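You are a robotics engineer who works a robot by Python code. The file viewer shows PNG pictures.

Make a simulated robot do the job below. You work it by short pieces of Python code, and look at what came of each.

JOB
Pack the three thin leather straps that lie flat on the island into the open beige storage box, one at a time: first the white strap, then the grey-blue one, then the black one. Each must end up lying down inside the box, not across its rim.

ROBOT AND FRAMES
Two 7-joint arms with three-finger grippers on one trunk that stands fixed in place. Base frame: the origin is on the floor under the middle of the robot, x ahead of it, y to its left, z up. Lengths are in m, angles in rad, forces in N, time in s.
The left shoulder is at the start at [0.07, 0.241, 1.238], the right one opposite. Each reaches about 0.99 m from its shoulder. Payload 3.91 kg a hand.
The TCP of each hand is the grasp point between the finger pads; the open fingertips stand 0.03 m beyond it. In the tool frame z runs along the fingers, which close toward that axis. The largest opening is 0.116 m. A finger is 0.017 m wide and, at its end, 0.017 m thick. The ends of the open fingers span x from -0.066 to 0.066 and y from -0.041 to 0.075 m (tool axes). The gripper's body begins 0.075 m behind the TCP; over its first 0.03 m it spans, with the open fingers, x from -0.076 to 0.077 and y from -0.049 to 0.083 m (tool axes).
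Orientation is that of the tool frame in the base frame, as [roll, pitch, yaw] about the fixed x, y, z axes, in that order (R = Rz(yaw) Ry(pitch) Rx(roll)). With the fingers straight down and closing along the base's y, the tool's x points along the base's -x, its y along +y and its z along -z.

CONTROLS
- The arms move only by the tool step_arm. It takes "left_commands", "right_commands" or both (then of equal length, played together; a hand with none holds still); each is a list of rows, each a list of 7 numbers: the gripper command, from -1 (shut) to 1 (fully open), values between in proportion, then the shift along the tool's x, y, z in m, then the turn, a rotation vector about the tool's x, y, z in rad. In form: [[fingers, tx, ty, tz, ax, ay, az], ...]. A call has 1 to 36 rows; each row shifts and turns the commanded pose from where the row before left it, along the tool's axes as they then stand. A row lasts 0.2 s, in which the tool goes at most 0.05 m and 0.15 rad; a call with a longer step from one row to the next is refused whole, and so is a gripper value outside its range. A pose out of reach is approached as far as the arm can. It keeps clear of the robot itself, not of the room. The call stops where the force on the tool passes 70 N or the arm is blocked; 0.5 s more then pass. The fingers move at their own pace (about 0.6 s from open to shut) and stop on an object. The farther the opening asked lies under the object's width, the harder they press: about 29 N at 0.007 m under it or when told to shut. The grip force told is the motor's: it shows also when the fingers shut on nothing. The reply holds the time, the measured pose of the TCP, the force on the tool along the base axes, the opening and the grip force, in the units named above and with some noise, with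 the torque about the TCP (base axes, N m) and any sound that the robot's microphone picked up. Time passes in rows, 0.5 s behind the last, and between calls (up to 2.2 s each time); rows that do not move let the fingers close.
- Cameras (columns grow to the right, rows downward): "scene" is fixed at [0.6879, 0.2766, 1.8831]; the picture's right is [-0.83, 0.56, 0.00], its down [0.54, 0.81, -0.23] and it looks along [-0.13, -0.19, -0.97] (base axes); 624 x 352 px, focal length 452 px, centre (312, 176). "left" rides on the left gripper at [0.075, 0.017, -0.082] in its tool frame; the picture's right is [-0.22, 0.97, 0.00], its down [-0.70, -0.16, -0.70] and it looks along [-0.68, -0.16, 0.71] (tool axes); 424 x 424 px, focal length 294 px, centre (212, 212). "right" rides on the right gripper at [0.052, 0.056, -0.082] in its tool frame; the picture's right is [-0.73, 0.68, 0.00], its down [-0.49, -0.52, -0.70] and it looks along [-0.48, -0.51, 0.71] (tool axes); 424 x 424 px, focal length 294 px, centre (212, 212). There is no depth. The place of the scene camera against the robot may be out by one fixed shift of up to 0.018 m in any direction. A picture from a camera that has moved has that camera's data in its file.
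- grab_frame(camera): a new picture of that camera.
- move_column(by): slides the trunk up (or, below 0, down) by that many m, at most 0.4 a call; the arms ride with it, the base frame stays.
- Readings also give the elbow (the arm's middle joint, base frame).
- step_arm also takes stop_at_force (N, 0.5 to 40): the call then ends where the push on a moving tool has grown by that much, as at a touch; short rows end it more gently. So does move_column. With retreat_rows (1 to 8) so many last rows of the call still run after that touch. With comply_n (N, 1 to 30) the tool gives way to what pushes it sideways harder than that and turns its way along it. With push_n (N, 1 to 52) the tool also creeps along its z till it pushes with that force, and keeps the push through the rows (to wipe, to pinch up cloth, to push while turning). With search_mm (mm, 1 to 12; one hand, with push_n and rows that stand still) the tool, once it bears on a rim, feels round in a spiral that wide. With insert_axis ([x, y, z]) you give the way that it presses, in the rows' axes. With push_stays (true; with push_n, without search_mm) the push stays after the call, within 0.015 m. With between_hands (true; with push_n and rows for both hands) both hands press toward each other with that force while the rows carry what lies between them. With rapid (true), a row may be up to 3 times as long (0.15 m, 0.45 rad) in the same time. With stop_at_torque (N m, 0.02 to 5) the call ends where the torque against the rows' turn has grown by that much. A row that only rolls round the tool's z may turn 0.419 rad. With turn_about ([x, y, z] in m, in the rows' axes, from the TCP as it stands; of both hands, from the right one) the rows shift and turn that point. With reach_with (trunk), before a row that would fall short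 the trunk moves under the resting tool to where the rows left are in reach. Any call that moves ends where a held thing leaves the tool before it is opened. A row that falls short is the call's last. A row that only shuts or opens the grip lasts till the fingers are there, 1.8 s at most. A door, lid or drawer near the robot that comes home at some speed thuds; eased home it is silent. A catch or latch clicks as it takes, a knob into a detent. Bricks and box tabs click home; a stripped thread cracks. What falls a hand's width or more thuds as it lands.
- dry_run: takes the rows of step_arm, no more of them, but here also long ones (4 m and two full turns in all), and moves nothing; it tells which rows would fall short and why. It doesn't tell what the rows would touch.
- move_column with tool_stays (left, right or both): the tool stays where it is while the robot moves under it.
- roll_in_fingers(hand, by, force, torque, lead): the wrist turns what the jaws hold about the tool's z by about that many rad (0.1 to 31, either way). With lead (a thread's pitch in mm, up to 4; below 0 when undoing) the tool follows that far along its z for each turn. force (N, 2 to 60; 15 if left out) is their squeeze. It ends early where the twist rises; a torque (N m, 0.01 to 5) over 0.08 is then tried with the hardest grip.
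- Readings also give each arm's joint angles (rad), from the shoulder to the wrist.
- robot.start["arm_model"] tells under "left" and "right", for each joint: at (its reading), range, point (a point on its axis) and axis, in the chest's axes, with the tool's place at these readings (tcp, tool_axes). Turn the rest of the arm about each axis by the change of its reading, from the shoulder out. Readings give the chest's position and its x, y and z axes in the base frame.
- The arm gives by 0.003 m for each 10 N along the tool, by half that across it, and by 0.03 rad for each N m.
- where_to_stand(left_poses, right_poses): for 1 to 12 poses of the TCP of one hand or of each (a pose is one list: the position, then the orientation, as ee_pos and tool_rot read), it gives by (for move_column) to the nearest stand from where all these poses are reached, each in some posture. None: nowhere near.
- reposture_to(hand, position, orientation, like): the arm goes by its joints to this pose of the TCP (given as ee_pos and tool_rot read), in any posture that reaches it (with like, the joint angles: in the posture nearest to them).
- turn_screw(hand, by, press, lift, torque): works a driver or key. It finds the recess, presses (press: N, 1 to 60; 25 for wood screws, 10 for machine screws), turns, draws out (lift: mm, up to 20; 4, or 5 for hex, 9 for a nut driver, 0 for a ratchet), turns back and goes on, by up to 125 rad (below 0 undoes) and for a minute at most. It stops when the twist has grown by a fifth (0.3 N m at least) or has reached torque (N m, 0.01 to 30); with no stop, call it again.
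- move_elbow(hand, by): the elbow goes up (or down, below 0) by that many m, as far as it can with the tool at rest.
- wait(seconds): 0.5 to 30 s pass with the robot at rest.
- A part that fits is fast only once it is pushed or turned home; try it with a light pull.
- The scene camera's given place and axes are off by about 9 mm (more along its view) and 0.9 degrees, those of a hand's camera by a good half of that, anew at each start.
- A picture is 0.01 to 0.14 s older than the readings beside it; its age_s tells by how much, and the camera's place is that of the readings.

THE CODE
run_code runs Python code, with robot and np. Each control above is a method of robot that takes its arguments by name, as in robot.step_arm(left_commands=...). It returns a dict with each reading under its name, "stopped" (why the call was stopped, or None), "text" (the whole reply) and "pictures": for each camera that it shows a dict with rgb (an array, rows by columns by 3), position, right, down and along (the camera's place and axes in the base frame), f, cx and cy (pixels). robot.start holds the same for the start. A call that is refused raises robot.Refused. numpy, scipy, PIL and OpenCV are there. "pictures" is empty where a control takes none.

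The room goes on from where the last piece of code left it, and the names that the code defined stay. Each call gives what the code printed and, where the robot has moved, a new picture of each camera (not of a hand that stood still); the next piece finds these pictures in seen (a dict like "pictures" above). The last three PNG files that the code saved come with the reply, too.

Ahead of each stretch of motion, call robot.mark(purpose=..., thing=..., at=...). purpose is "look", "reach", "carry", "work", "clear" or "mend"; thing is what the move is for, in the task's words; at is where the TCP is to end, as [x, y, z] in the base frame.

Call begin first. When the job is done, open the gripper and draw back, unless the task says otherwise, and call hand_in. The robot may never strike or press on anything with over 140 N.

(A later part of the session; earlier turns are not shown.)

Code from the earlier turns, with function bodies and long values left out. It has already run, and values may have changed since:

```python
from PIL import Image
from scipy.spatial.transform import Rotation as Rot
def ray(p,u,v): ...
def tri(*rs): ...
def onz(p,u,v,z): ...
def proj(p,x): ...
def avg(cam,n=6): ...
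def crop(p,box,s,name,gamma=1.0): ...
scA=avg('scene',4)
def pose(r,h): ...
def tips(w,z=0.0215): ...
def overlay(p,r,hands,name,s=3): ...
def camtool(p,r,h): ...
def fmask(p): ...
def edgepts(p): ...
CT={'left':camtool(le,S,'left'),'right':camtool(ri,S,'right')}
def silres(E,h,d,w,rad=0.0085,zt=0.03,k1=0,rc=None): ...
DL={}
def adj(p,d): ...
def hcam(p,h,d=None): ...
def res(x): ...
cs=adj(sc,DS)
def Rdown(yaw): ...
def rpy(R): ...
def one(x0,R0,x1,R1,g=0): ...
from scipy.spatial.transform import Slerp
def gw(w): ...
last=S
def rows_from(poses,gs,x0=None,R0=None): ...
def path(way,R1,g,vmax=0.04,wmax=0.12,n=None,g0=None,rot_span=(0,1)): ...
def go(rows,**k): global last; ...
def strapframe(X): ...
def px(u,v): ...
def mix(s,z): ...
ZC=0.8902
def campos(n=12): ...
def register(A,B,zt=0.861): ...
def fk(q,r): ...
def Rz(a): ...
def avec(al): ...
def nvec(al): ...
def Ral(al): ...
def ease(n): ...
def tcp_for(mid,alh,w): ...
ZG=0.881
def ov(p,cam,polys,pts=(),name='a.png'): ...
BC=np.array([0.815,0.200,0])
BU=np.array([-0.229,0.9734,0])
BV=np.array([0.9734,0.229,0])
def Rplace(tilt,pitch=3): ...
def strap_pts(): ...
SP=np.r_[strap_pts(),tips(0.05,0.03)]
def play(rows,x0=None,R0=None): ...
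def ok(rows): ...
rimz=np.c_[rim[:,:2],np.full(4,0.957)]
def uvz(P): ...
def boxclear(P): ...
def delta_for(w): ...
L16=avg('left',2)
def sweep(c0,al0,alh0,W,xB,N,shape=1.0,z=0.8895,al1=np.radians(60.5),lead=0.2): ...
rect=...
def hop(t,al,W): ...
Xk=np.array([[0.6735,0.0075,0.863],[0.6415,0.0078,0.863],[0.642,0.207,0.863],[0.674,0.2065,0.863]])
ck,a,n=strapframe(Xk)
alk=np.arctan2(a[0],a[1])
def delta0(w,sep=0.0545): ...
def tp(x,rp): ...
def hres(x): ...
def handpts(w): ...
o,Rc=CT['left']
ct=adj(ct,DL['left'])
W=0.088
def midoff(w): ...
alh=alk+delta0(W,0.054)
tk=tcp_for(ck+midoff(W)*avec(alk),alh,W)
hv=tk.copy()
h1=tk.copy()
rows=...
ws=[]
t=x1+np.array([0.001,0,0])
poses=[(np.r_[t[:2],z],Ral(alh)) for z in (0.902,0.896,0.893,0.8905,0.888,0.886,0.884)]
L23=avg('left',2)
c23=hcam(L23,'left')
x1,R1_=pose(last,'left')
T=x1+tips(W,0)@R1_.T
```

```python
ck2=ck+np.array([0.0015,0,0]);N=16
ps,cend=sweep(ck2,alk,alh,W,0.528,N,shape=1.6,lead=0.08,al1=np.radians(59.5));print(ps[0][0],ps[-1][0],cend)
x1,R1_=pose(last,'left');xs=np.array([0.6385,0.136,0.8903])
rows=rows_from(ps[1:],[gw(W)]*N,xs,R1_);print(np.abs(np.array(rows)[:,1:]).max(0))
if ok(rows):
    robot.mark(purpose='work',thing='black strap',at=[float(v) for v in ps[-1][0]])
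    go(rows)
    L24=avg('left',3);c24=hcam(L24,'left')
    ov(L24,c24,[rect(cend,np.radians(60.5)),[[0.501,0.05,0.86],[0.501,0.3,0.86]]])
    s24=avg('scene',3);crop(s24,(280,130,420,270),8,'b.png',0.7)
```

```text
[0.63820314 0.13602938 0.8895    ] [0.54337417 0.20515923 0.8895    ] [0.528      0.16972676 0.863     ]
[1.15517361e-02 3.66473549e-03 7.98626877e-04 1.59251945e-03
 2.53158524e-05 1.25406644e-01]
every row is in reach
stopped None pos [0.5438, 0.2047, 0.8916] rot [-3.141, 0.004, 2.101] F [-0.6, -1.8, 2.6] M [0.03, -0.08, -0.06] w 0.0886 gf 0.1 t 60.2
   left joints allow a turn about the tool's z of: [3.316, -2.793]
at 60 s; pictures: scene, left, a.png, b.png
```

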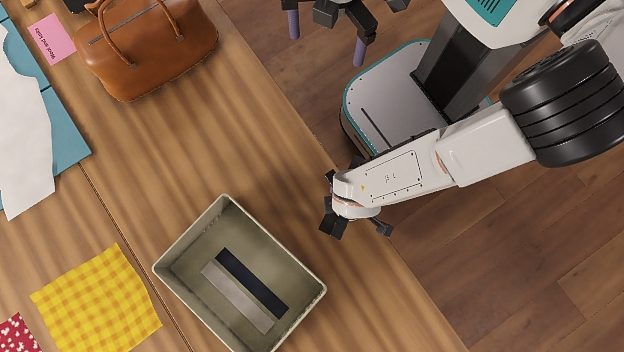

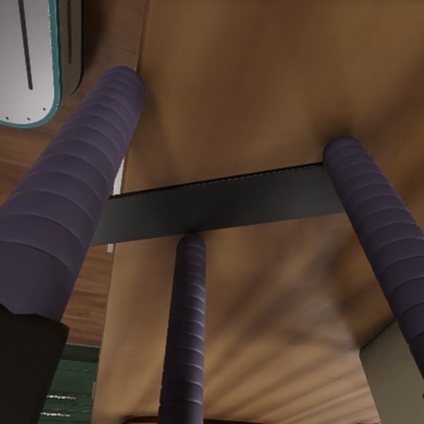

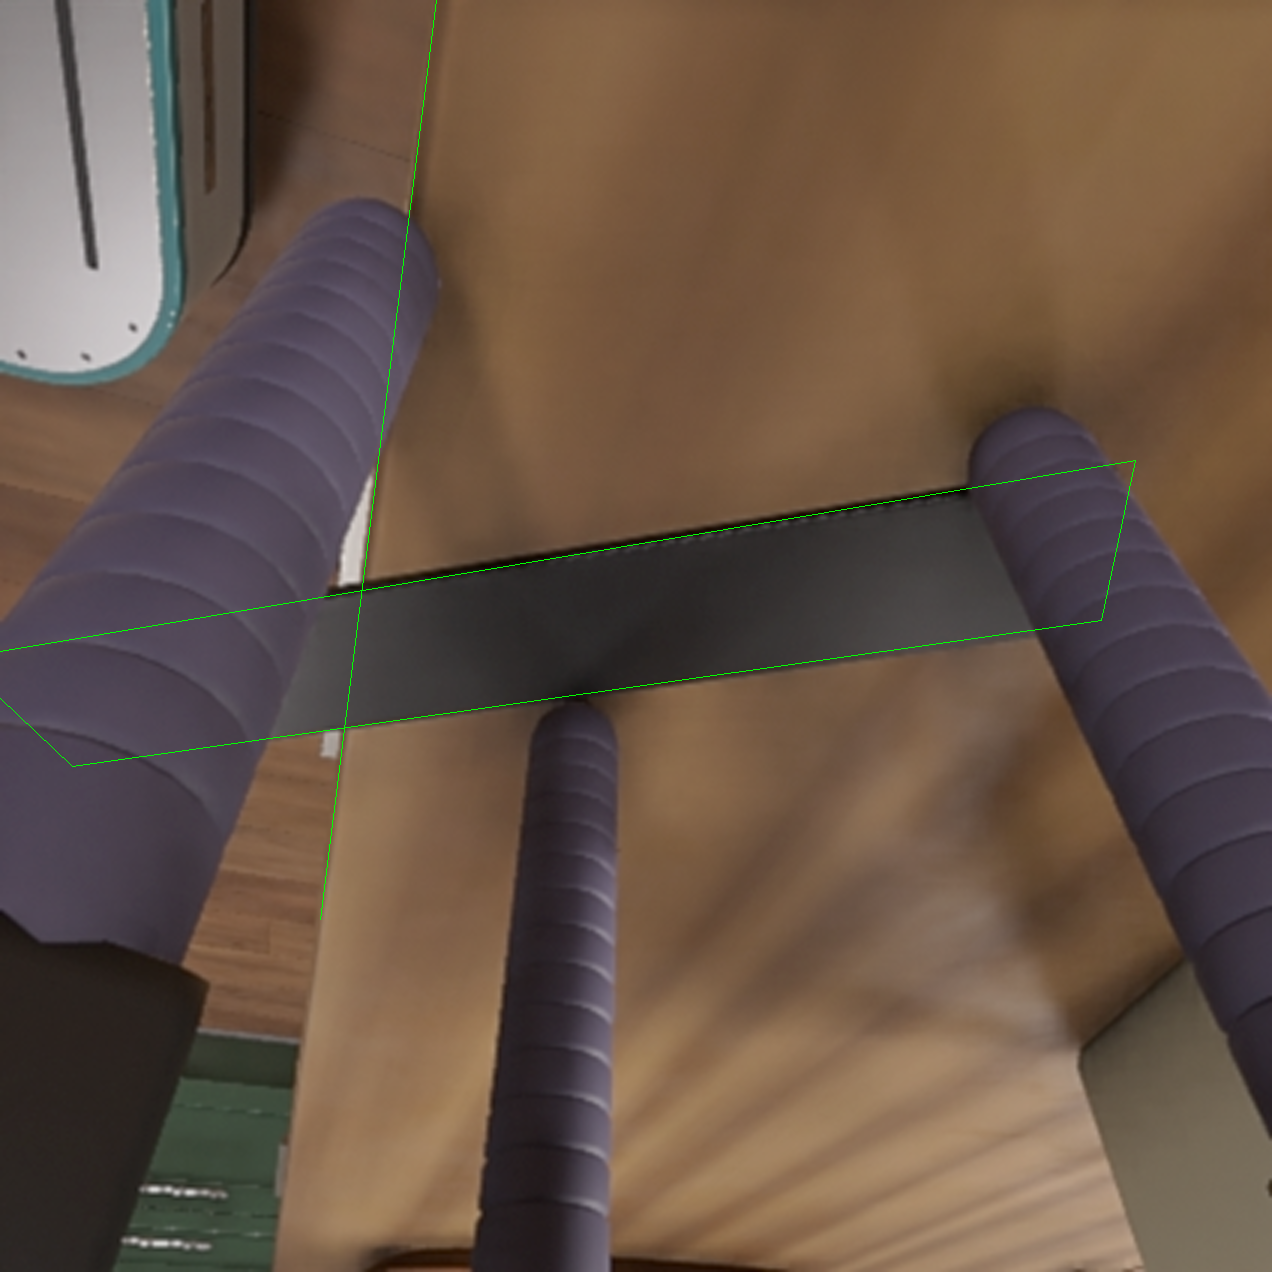

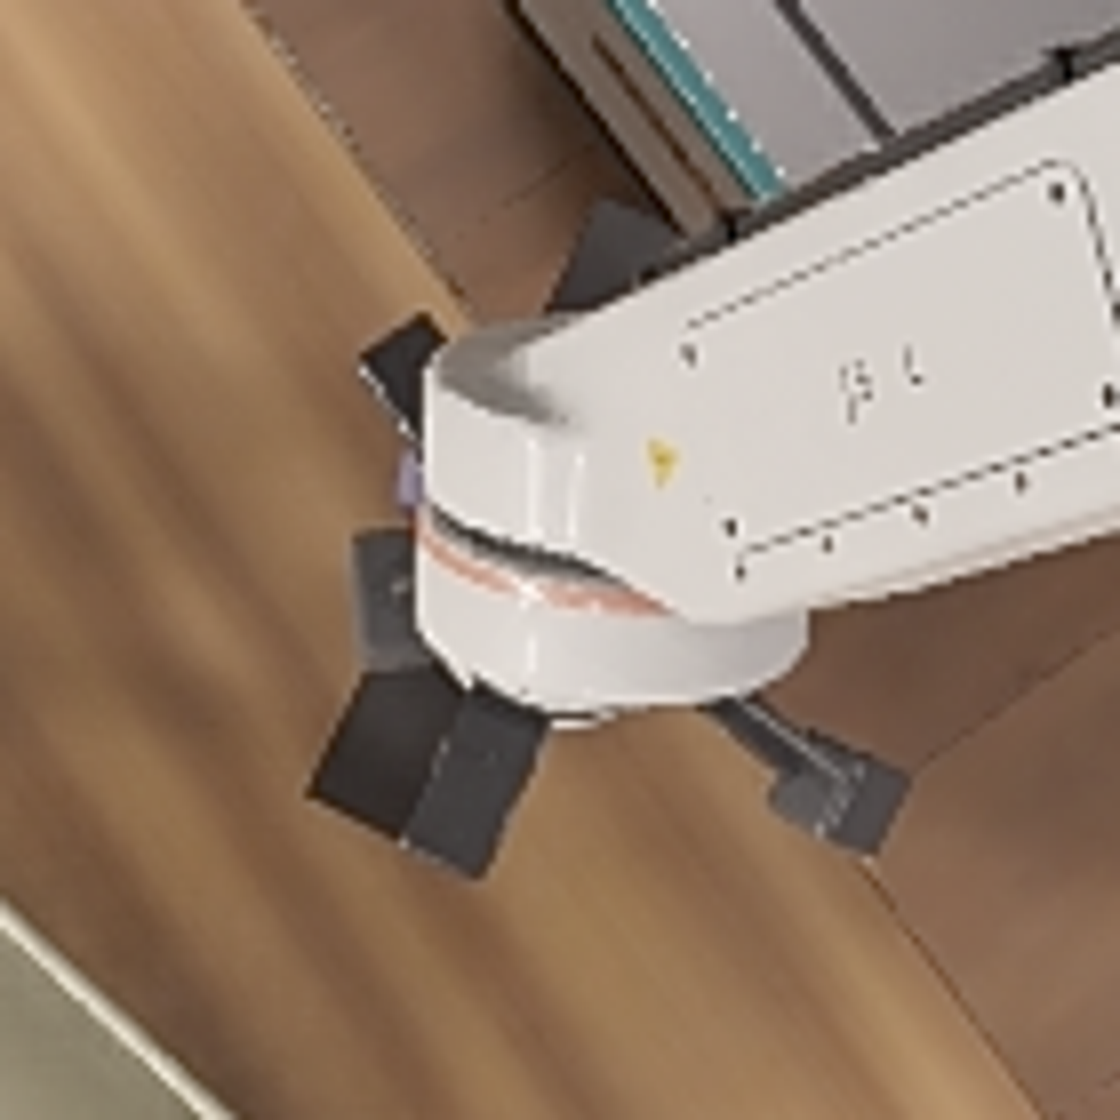

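```python
Q=np.array([onz(c24,u/3,v/3,0.863) for u,v in ((270,741),(330,597),(968,495),(1036,636))])
a=(Q[2]-Q[1])/np.linalg.norm(Q[2]-Q[1])+(Q[3]-Q[0])/np.linalg.norm(Q[3]-Q[0]);al=np.arctan2(a[0],a[1]);a=avec(al);n=nvec(al)
E=np.array([onz(cs,280+u/8,130+v/8,0.863) for u,v in ((600,200),(305,796))]);print(E,np.linalg.norm(E[0]-E[1]))
m=Q.mean(0);c=m+a*((E.mean(0)-m)@a);print(np.degrees(al),c,(E-m)@n)
end=c-0.1*a;t=end+0.0375*a-0.0083*n;t[2]=ZG;Xs=rect(c,al);Tp=t+tips(0.057,0)@Ral(al).T;print(t,Tp.round(4))
if Tp[:,0].max()<0.4905 and c[0]>0.515:
    robot.mark(purpose='reach',thing='black strap',at=[float(v) for v in t])
    x0,R0=pose(last,'left');x0[2]=0.8895;sl=Slerp([0,1],Rot.from_matrix([R0,Ral(al)]))
    seq=((0.02,0.1,0.897),(0.13,0.28,0.902),(0.34,0.5,0.904),(0.57,0.72,0.904),(0.79,0.9,0.903),(0.94,1,0.901),(1,1,0.897))
    poses=[(np.r_[(x0+(t-x0)*s_)[:2],z],sl(r_).as_matrix()) for s_,r_,z in seq]
    rows=rows_from(poses,[gw(W)]*2+[gw(0.057)]*5,x0,R0)
    if ok(rows):
        go(rows)
        L25=avg('left',3);c25=hcam(L25,'left');x1,R1_=pose(last,'left');T=x1+tips(0.057,0)@R1_.T;T[:,2]=0.863;print(T)
        ov(L25,c25,[Xs,[[0.501,0.05,0.86],[0.501,0.3,0.86]]],T)
```

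```text
[[0.44618927 0.10895667 0.863     ]
 [0.61976338 0.20408696 0.863     ]] 0.19793368339755332
60.93079726604242 [0.52658344 0.1680221  0.863     ] [0.01256441 0.01375104]
[0.46792366 0.14490998 0.881     ] [[0.4869 0.1766 0.881 ]
 [0.4309 0.1455 0.881 ]
 [0.4859 0.1126 0.881 ]]
every row is in reach
stopped None pos [0.4658, 0.1468, 0.8964] rot [-3.14, -0.004, 2.608] F [-0.6, 0.2, 1.1] M [0.01, -0.01, 0.0] w 0.0569 gf 0.1 t 62.0
   left joints allow a turn about the tool's z of: [4.189, -1.396]
[[0.48461908 0.17865654 0.863     ]
 [0.42880299 0.14716912 0.863     ]
 [0.48397793 0.11457435 0.863     ]]
at 62 s; pictures: scene, left, a.png
```

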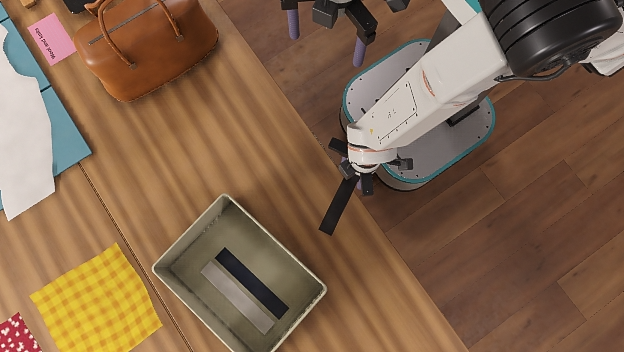

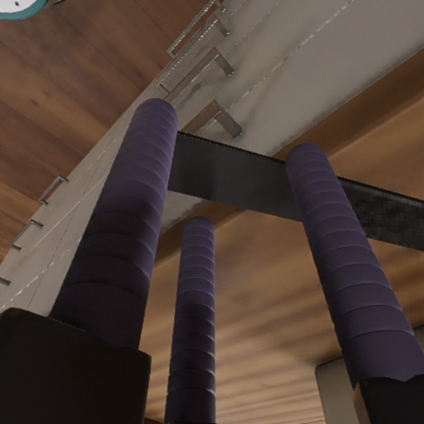

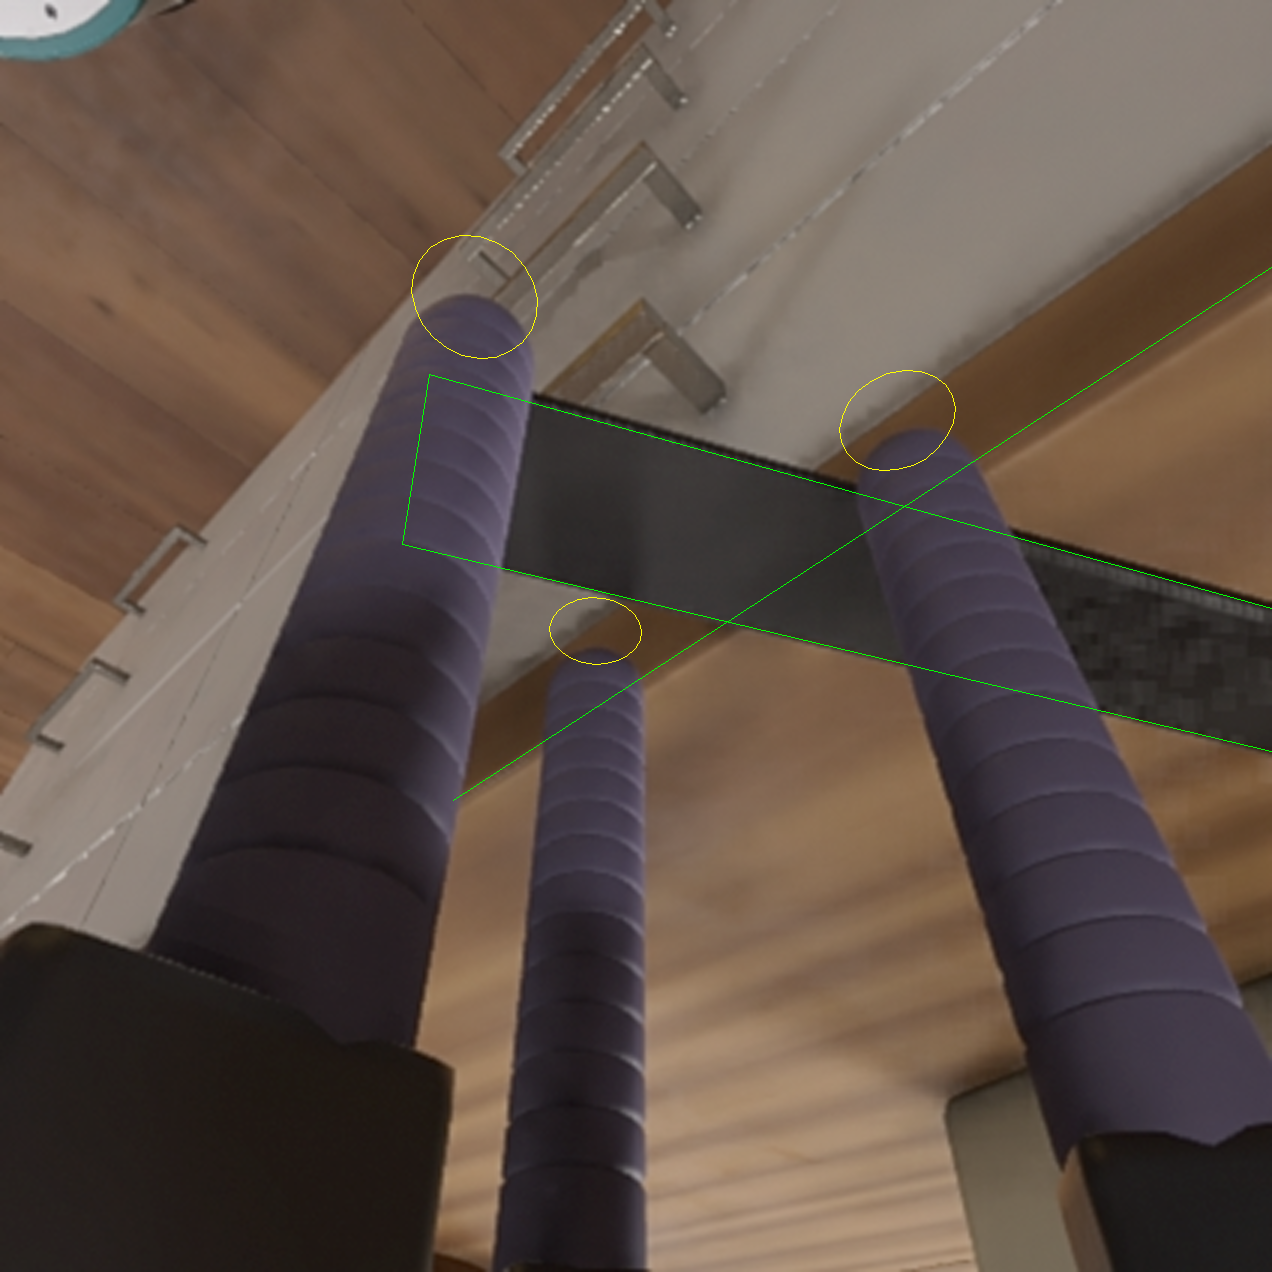

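```python
x1,R1_=pose(last,'left');sh=R1_.T@(0.002*a+0.001*n)
r=go([[gw(0.057),float(sh[0]),float(sh[1]),0.004,0,0,0]]+[[gw(0.057),0,0,0.004,0,0,0]]*3,stop_at_force=6)
if r['stopped'] is None:go([[gw(0.041),0,0,0,0,0,0]])
L26=avg('left',2);crop(L26,(0,0,424,424),3,'a.png',0.7)
s26=avg('scene',3)
print([uvz(onz(cs,140+u/6,150+v/6,0.8675)) for u,v in ((450,648),(509,582),(895,951),(836,1017))])
for tilt in (0,-3,-5):
    tK=BC-0.0475*BV-0.046*BU;tK[2]=0.9005
    print(tilt,boxclear(tK+handpts(0.062)@Rplace(tilt).T),boxclear(tK+handpts(0.05)@Rplace(tilt).T))
```

```text
stopped None pos [0.4687, 0.1461, 0.8806] rot [-3.138, -0.004, 2.606] F [0.3, -0.1, -0.2] M [-0.02, 0.02, 0.03] w 0.0569 gf 0.0 t 63.2
   left joints allow a turn about the tool's z of: [4.014, -1.571]
stopped None pos [0.4685, 0.1462, 0.8809] rot [-3.138, -0.004, 2.606] F [-0.3, -0.3, -0.4] M [-0.02, 0.03, -0.01] w 0.0495 gf 23.6 t 63.7
   left joints allow a turn about the tool's z of: [4.014, -1.571]
[array([-0.0811,  0.0148,  0.8675]), array([-0.0818, -0.0176,  0.8675]), array([ 0.1174, -0.0164,  0.8675]), array([0.1171, 0.0151, 0.8675])]
0 0.008371278273541038 0.008371278273541038
-3 0.012291895529569014 0.012291895529569014
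-5 0.015040543823201526 0.015040543823201526
at 64 s; pictures: scene, left, a.png
```

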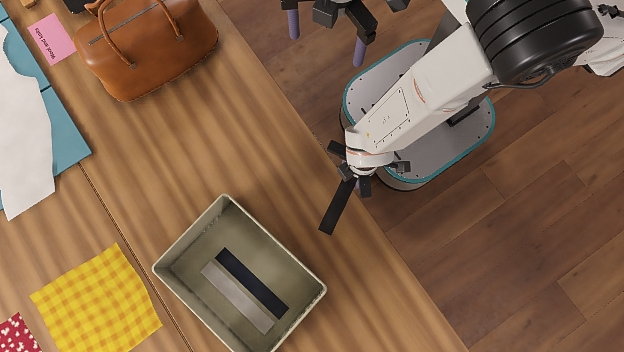

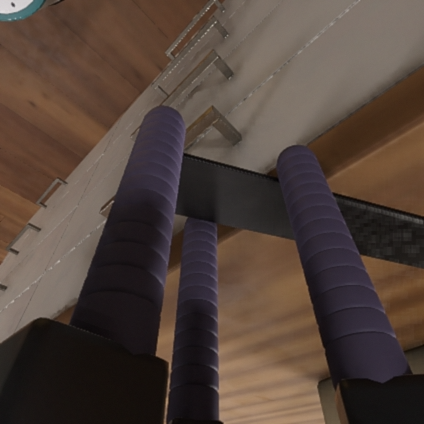

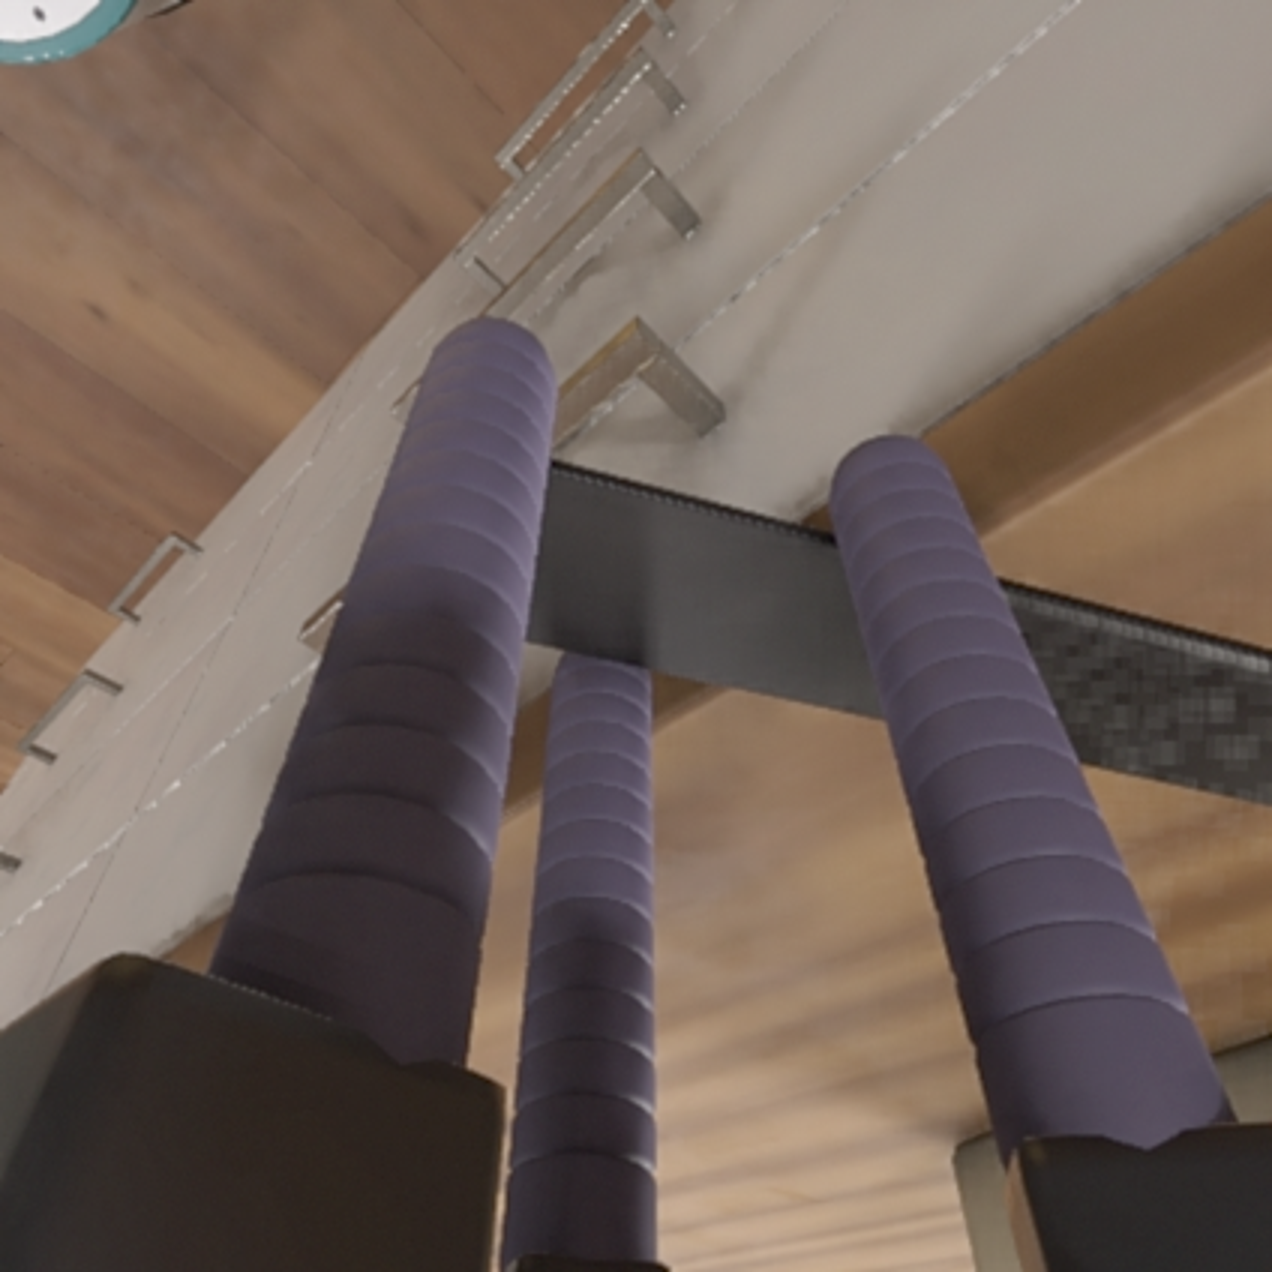

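```python
tK=BC-0.0498*BV-0.046*BU;tK[2]=0.9015;Rp=Rplace(-2)
h1=tK.copy();h1[2]=0.975;h2=tK.copy();h2[2]=0.920
rows=path([[0.470,0.146,0.915],[0.52,0.146,0.995],[0.64,0.146,1.042],[0.745,0.145,1.028],h1,h2],Rp,gw(0.041),vmax=0.036,rot_span=(0.06,0.7))
cl_=[(float(round(boxclear(x+SP@R.T),3)),float(round(boxclear(x+handpts(0.05)@R.T),3))) for x,R in play(rows)];print(cl_,boxclear(tK+handpts(0.062)@Rp.T))
if np.min(cl_)>0.012 and ok(rows):
    robot.mark(purpose='carry',thing='black strap',at=[float(v) for v in tK])
    go(rows)
    L27=avg('left',2);crop(L27,(0,0,424,424),3,'a.png',0.7)
    s27=avg('scene',2);crop(s27,(140,180,340,352),7,'b.png',0.8)
```

```text
[(0.078, 0.175), (0.077, 0.175), (0.075, 0.18), (0.068, 0.179), (0.058, 0.171), (0.049, 0.156), (0.045, 0.132), (0.047, 0.109), (0.05, 0.087), (0.052, 0.067), (0.05, 0.051), (0.047, 0.047), (0.044, 0.043), (0.035, 0.034), (0.028, 0.025), (0.027, 0.028), (0.027, 0.028), (0.027, 0.024), (0.027, 0.019)] 0.011065373602976646
every row is in reach
stopped None pos [0.7784, 0.1434, 0.9204] rot [-3.114, -0.054, -2.387] F [0.1, 0.8, -1.0] M [-0.03, -0.05, 0.0] w 0.0495 gf 23.6 t 68.0
   left joints allow a turn about the tool's z of: [4.538, -1.92]
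at 68 s; pictures: scene, left, a.png, b.png
```

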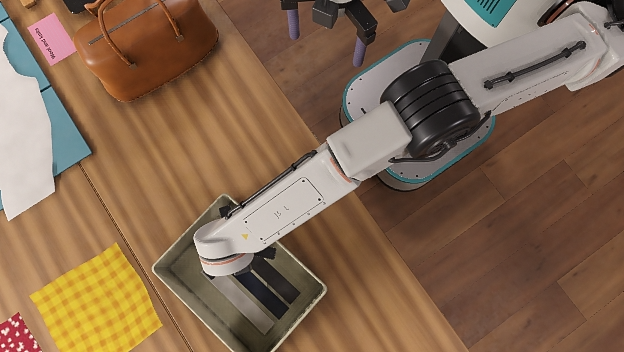

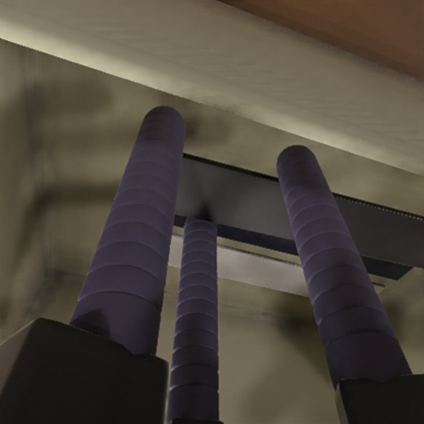

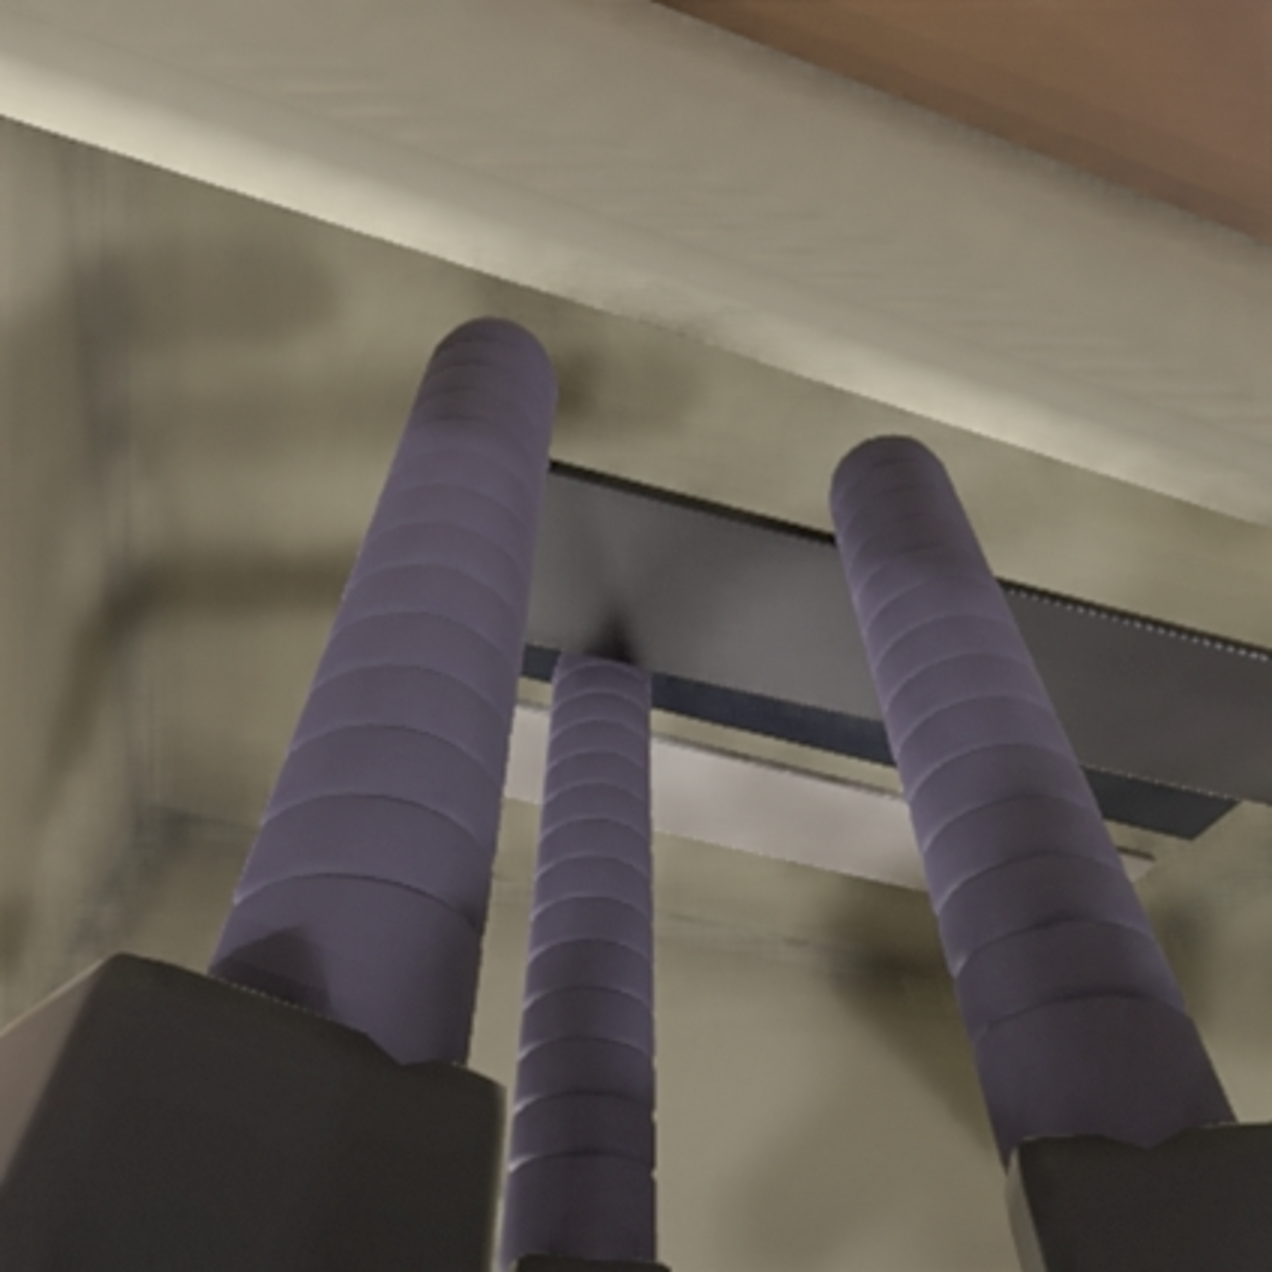

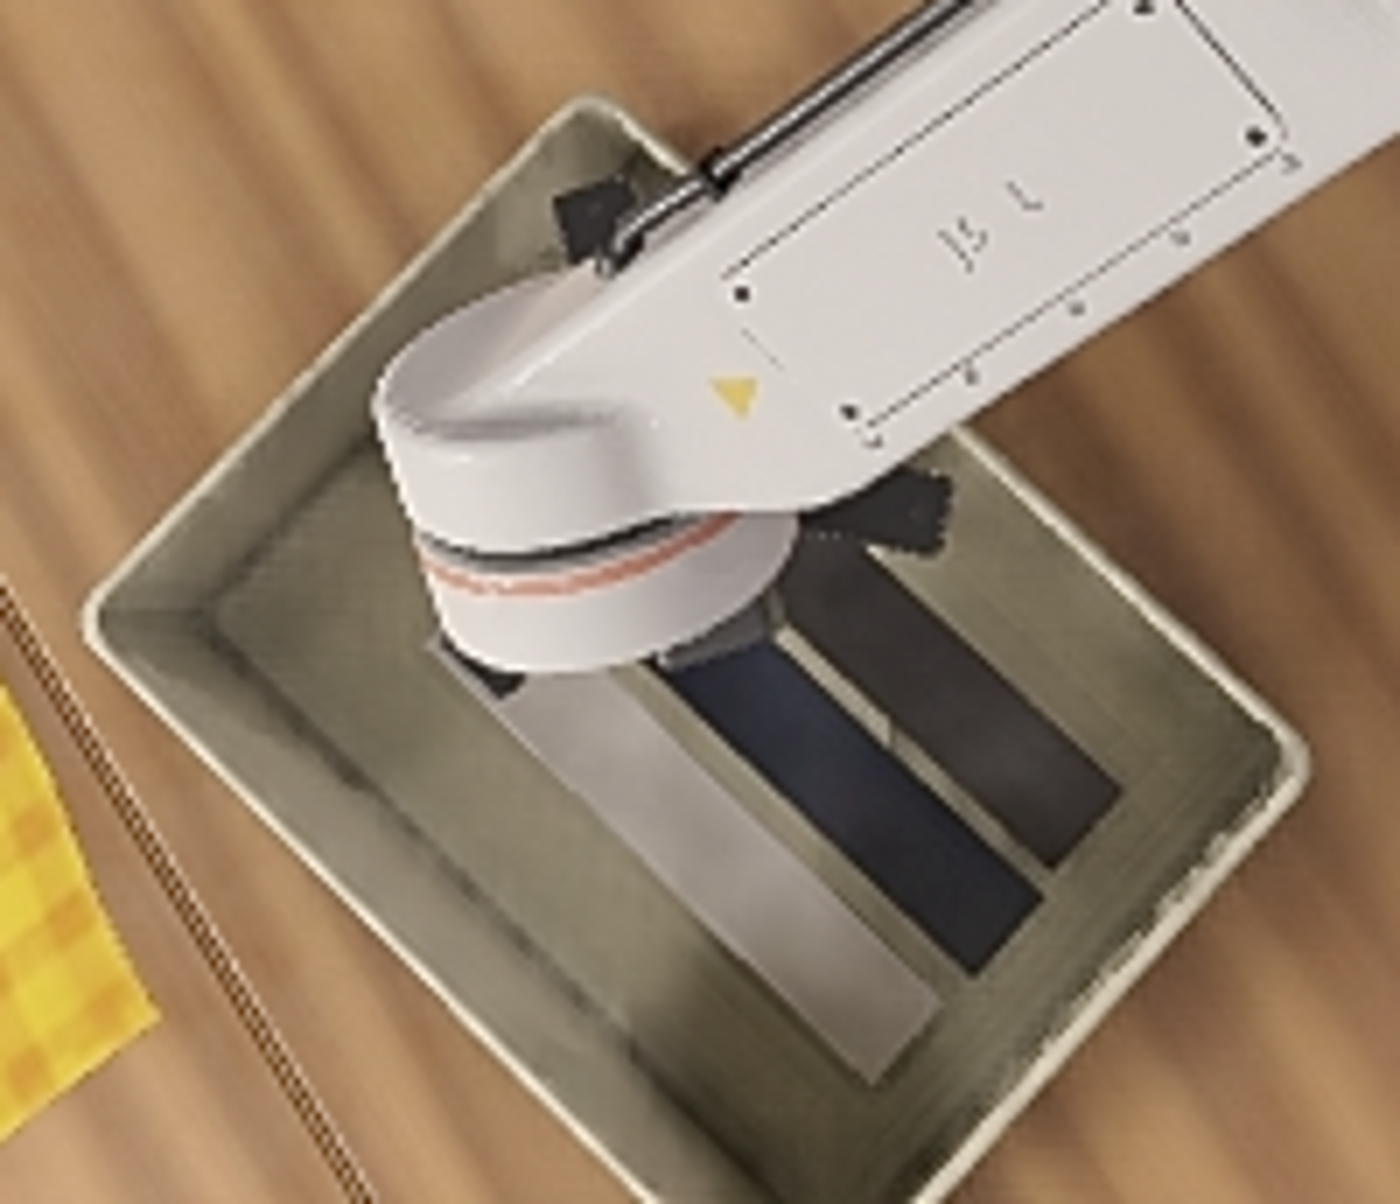

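```python
r=go([[gw(0.041),*(Rp.T@[0,0,-0.0046]),0,0,0]]*4,stop_at_force=4)
if r['left_ee_pos'][2]<0.909:
    robot.mark(purpose='clear',thing='black strap',at=[0.60,0.36,1.13])
    go([[gw(0.061),0,0,0,0,0,0]])
L28=avg('left',2);crop(L28,(0,0,424,424),3,'a.png',0.7)
s28=avg('scene',2);crop(s28,(140,180,340,352),7,'b.png',0.8)
```

```text
stopped None pos [0.7786, 0.1425, 0.9021] rot [-3.114, -0.054, -2.387] F [-0.4, 0.8, -1.1] M [0.02, 0.02, 0.02] w 0.0495 gf 23.5 t 69.9
   left joints allow a turn about the tool's z of: [4.538, -1.92]
stopped None pos [0.7783, 0.1415, 0.9044] rot [-3.113, -0.054, -2.387] F [-0.1, 1.0, -0.2] M [-0.03, -0.02, 0.02] w 0.0612 gf 0.0 t 70.7
   left joints allow a turn about the tool's z of: [4.538, -1.92]
at 71 s; pictures: scene, left, a.png, b.png
```

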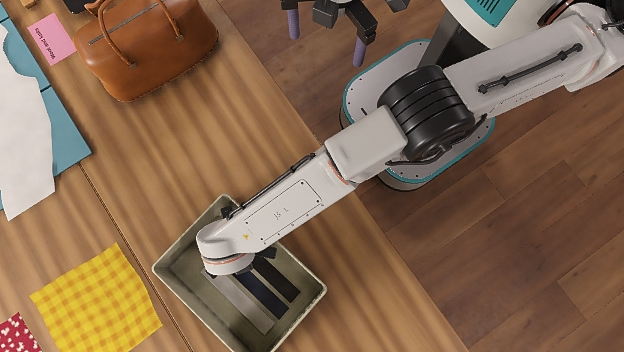

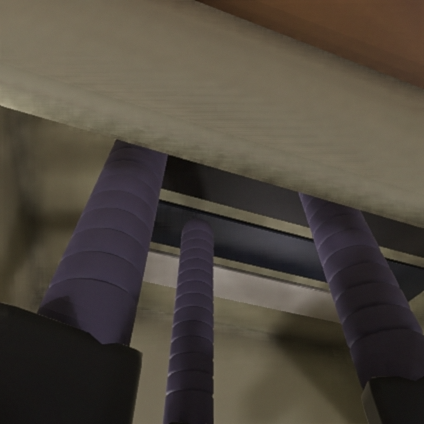

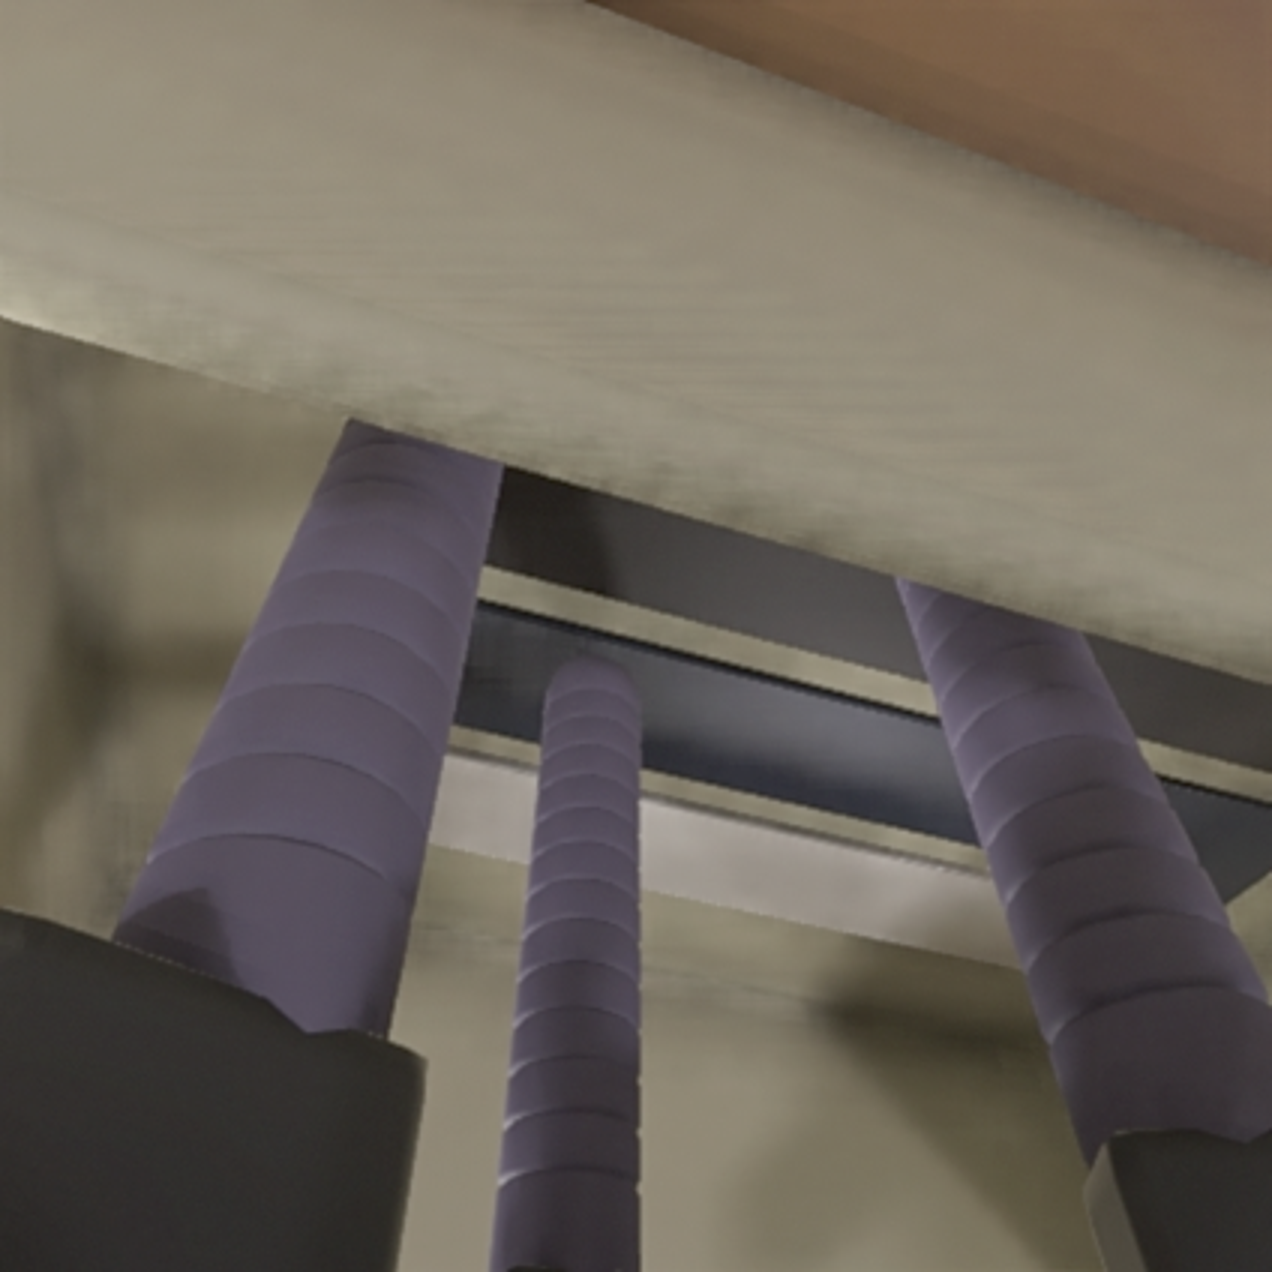

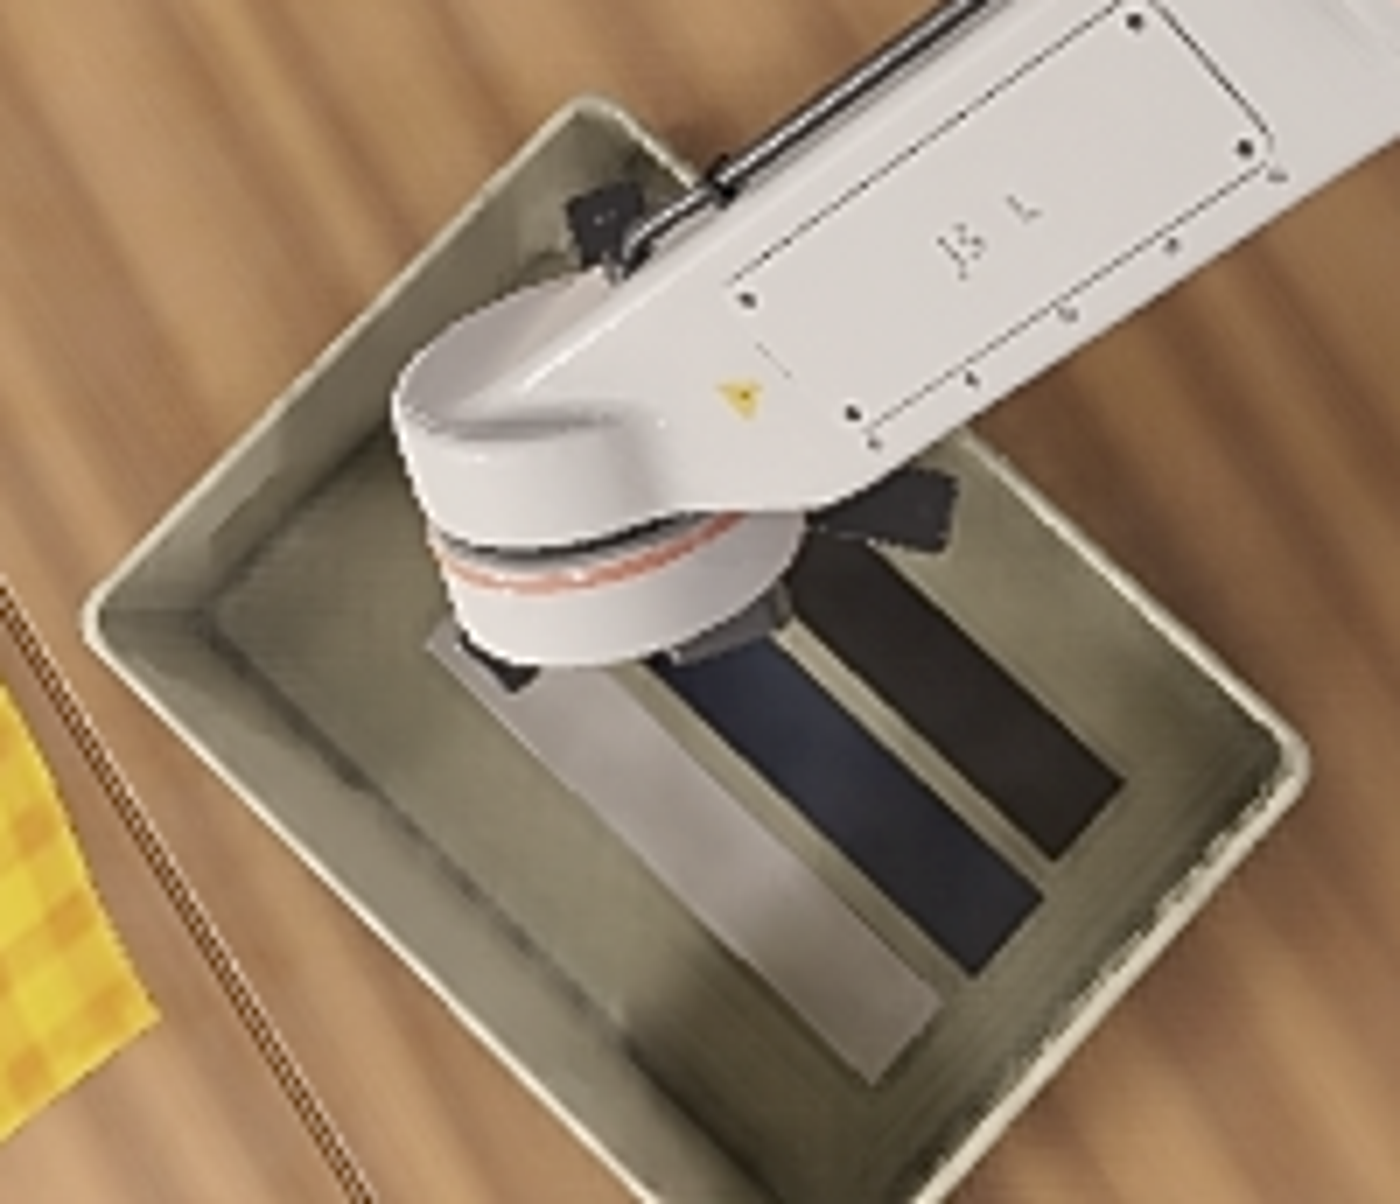

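```python
x0,R0=pose(last,'left');fin=[0.60,0.33,1.13]
rows=path([[0.779,0.142,0.96],[0.772,0.15,1.025],[0.70,0.23,1.095],fin],Rdown(np.radians(20)),1,vmax=0.04,rot_span=(0.35,1))
ws=[]
for i,(x,R) in enumerate(play(rows)):
    w=0.061 if x[2]<1.05 else 0.116;rows[i][0]=gw(w);ws.append(w)
print([float(round(boxclear(x+handpts(w)@R.T),3)) for (x,R),w in zip(play(rows),ws)])
if ok(rows):
    robot.mark(purpose='clear',thing='black strap',at=fin)
    go(rows)
    sF=avg('scene',3);crop(sF,(0,0,624,352),3,'b.png',0.8)
    LF=avg('left',2);crop(LF,(0,0,424,424),3,'a.png',0.7)
    Image.fromarray(np.abs(sF['rgb'].astype(int)-scA['rgb']).clip(0,85).astype(np.uint8)*3).resize((1248,704)).save('c.png')
```

```text
[0.016, 0.026, 0.029, 0.04, 0.061, 0.081, 0.098, 0.115, 0.127, 0.134, 0.138, 0.139]
every row is in reach
stopped None pos [0.5987, 0.331, 1.1258] rot [3.14, -0.003, -2.793] F [0.0, -0.6, 0.3] M [0.01, -0.01, -0.02] w 0.1159 gf 0.0 t 74.1
   left joints allow a turn about the tool's z of: [4.538, -2.094]
at 74 s; pictures: scene, left, b.png, a.png, c.png
```

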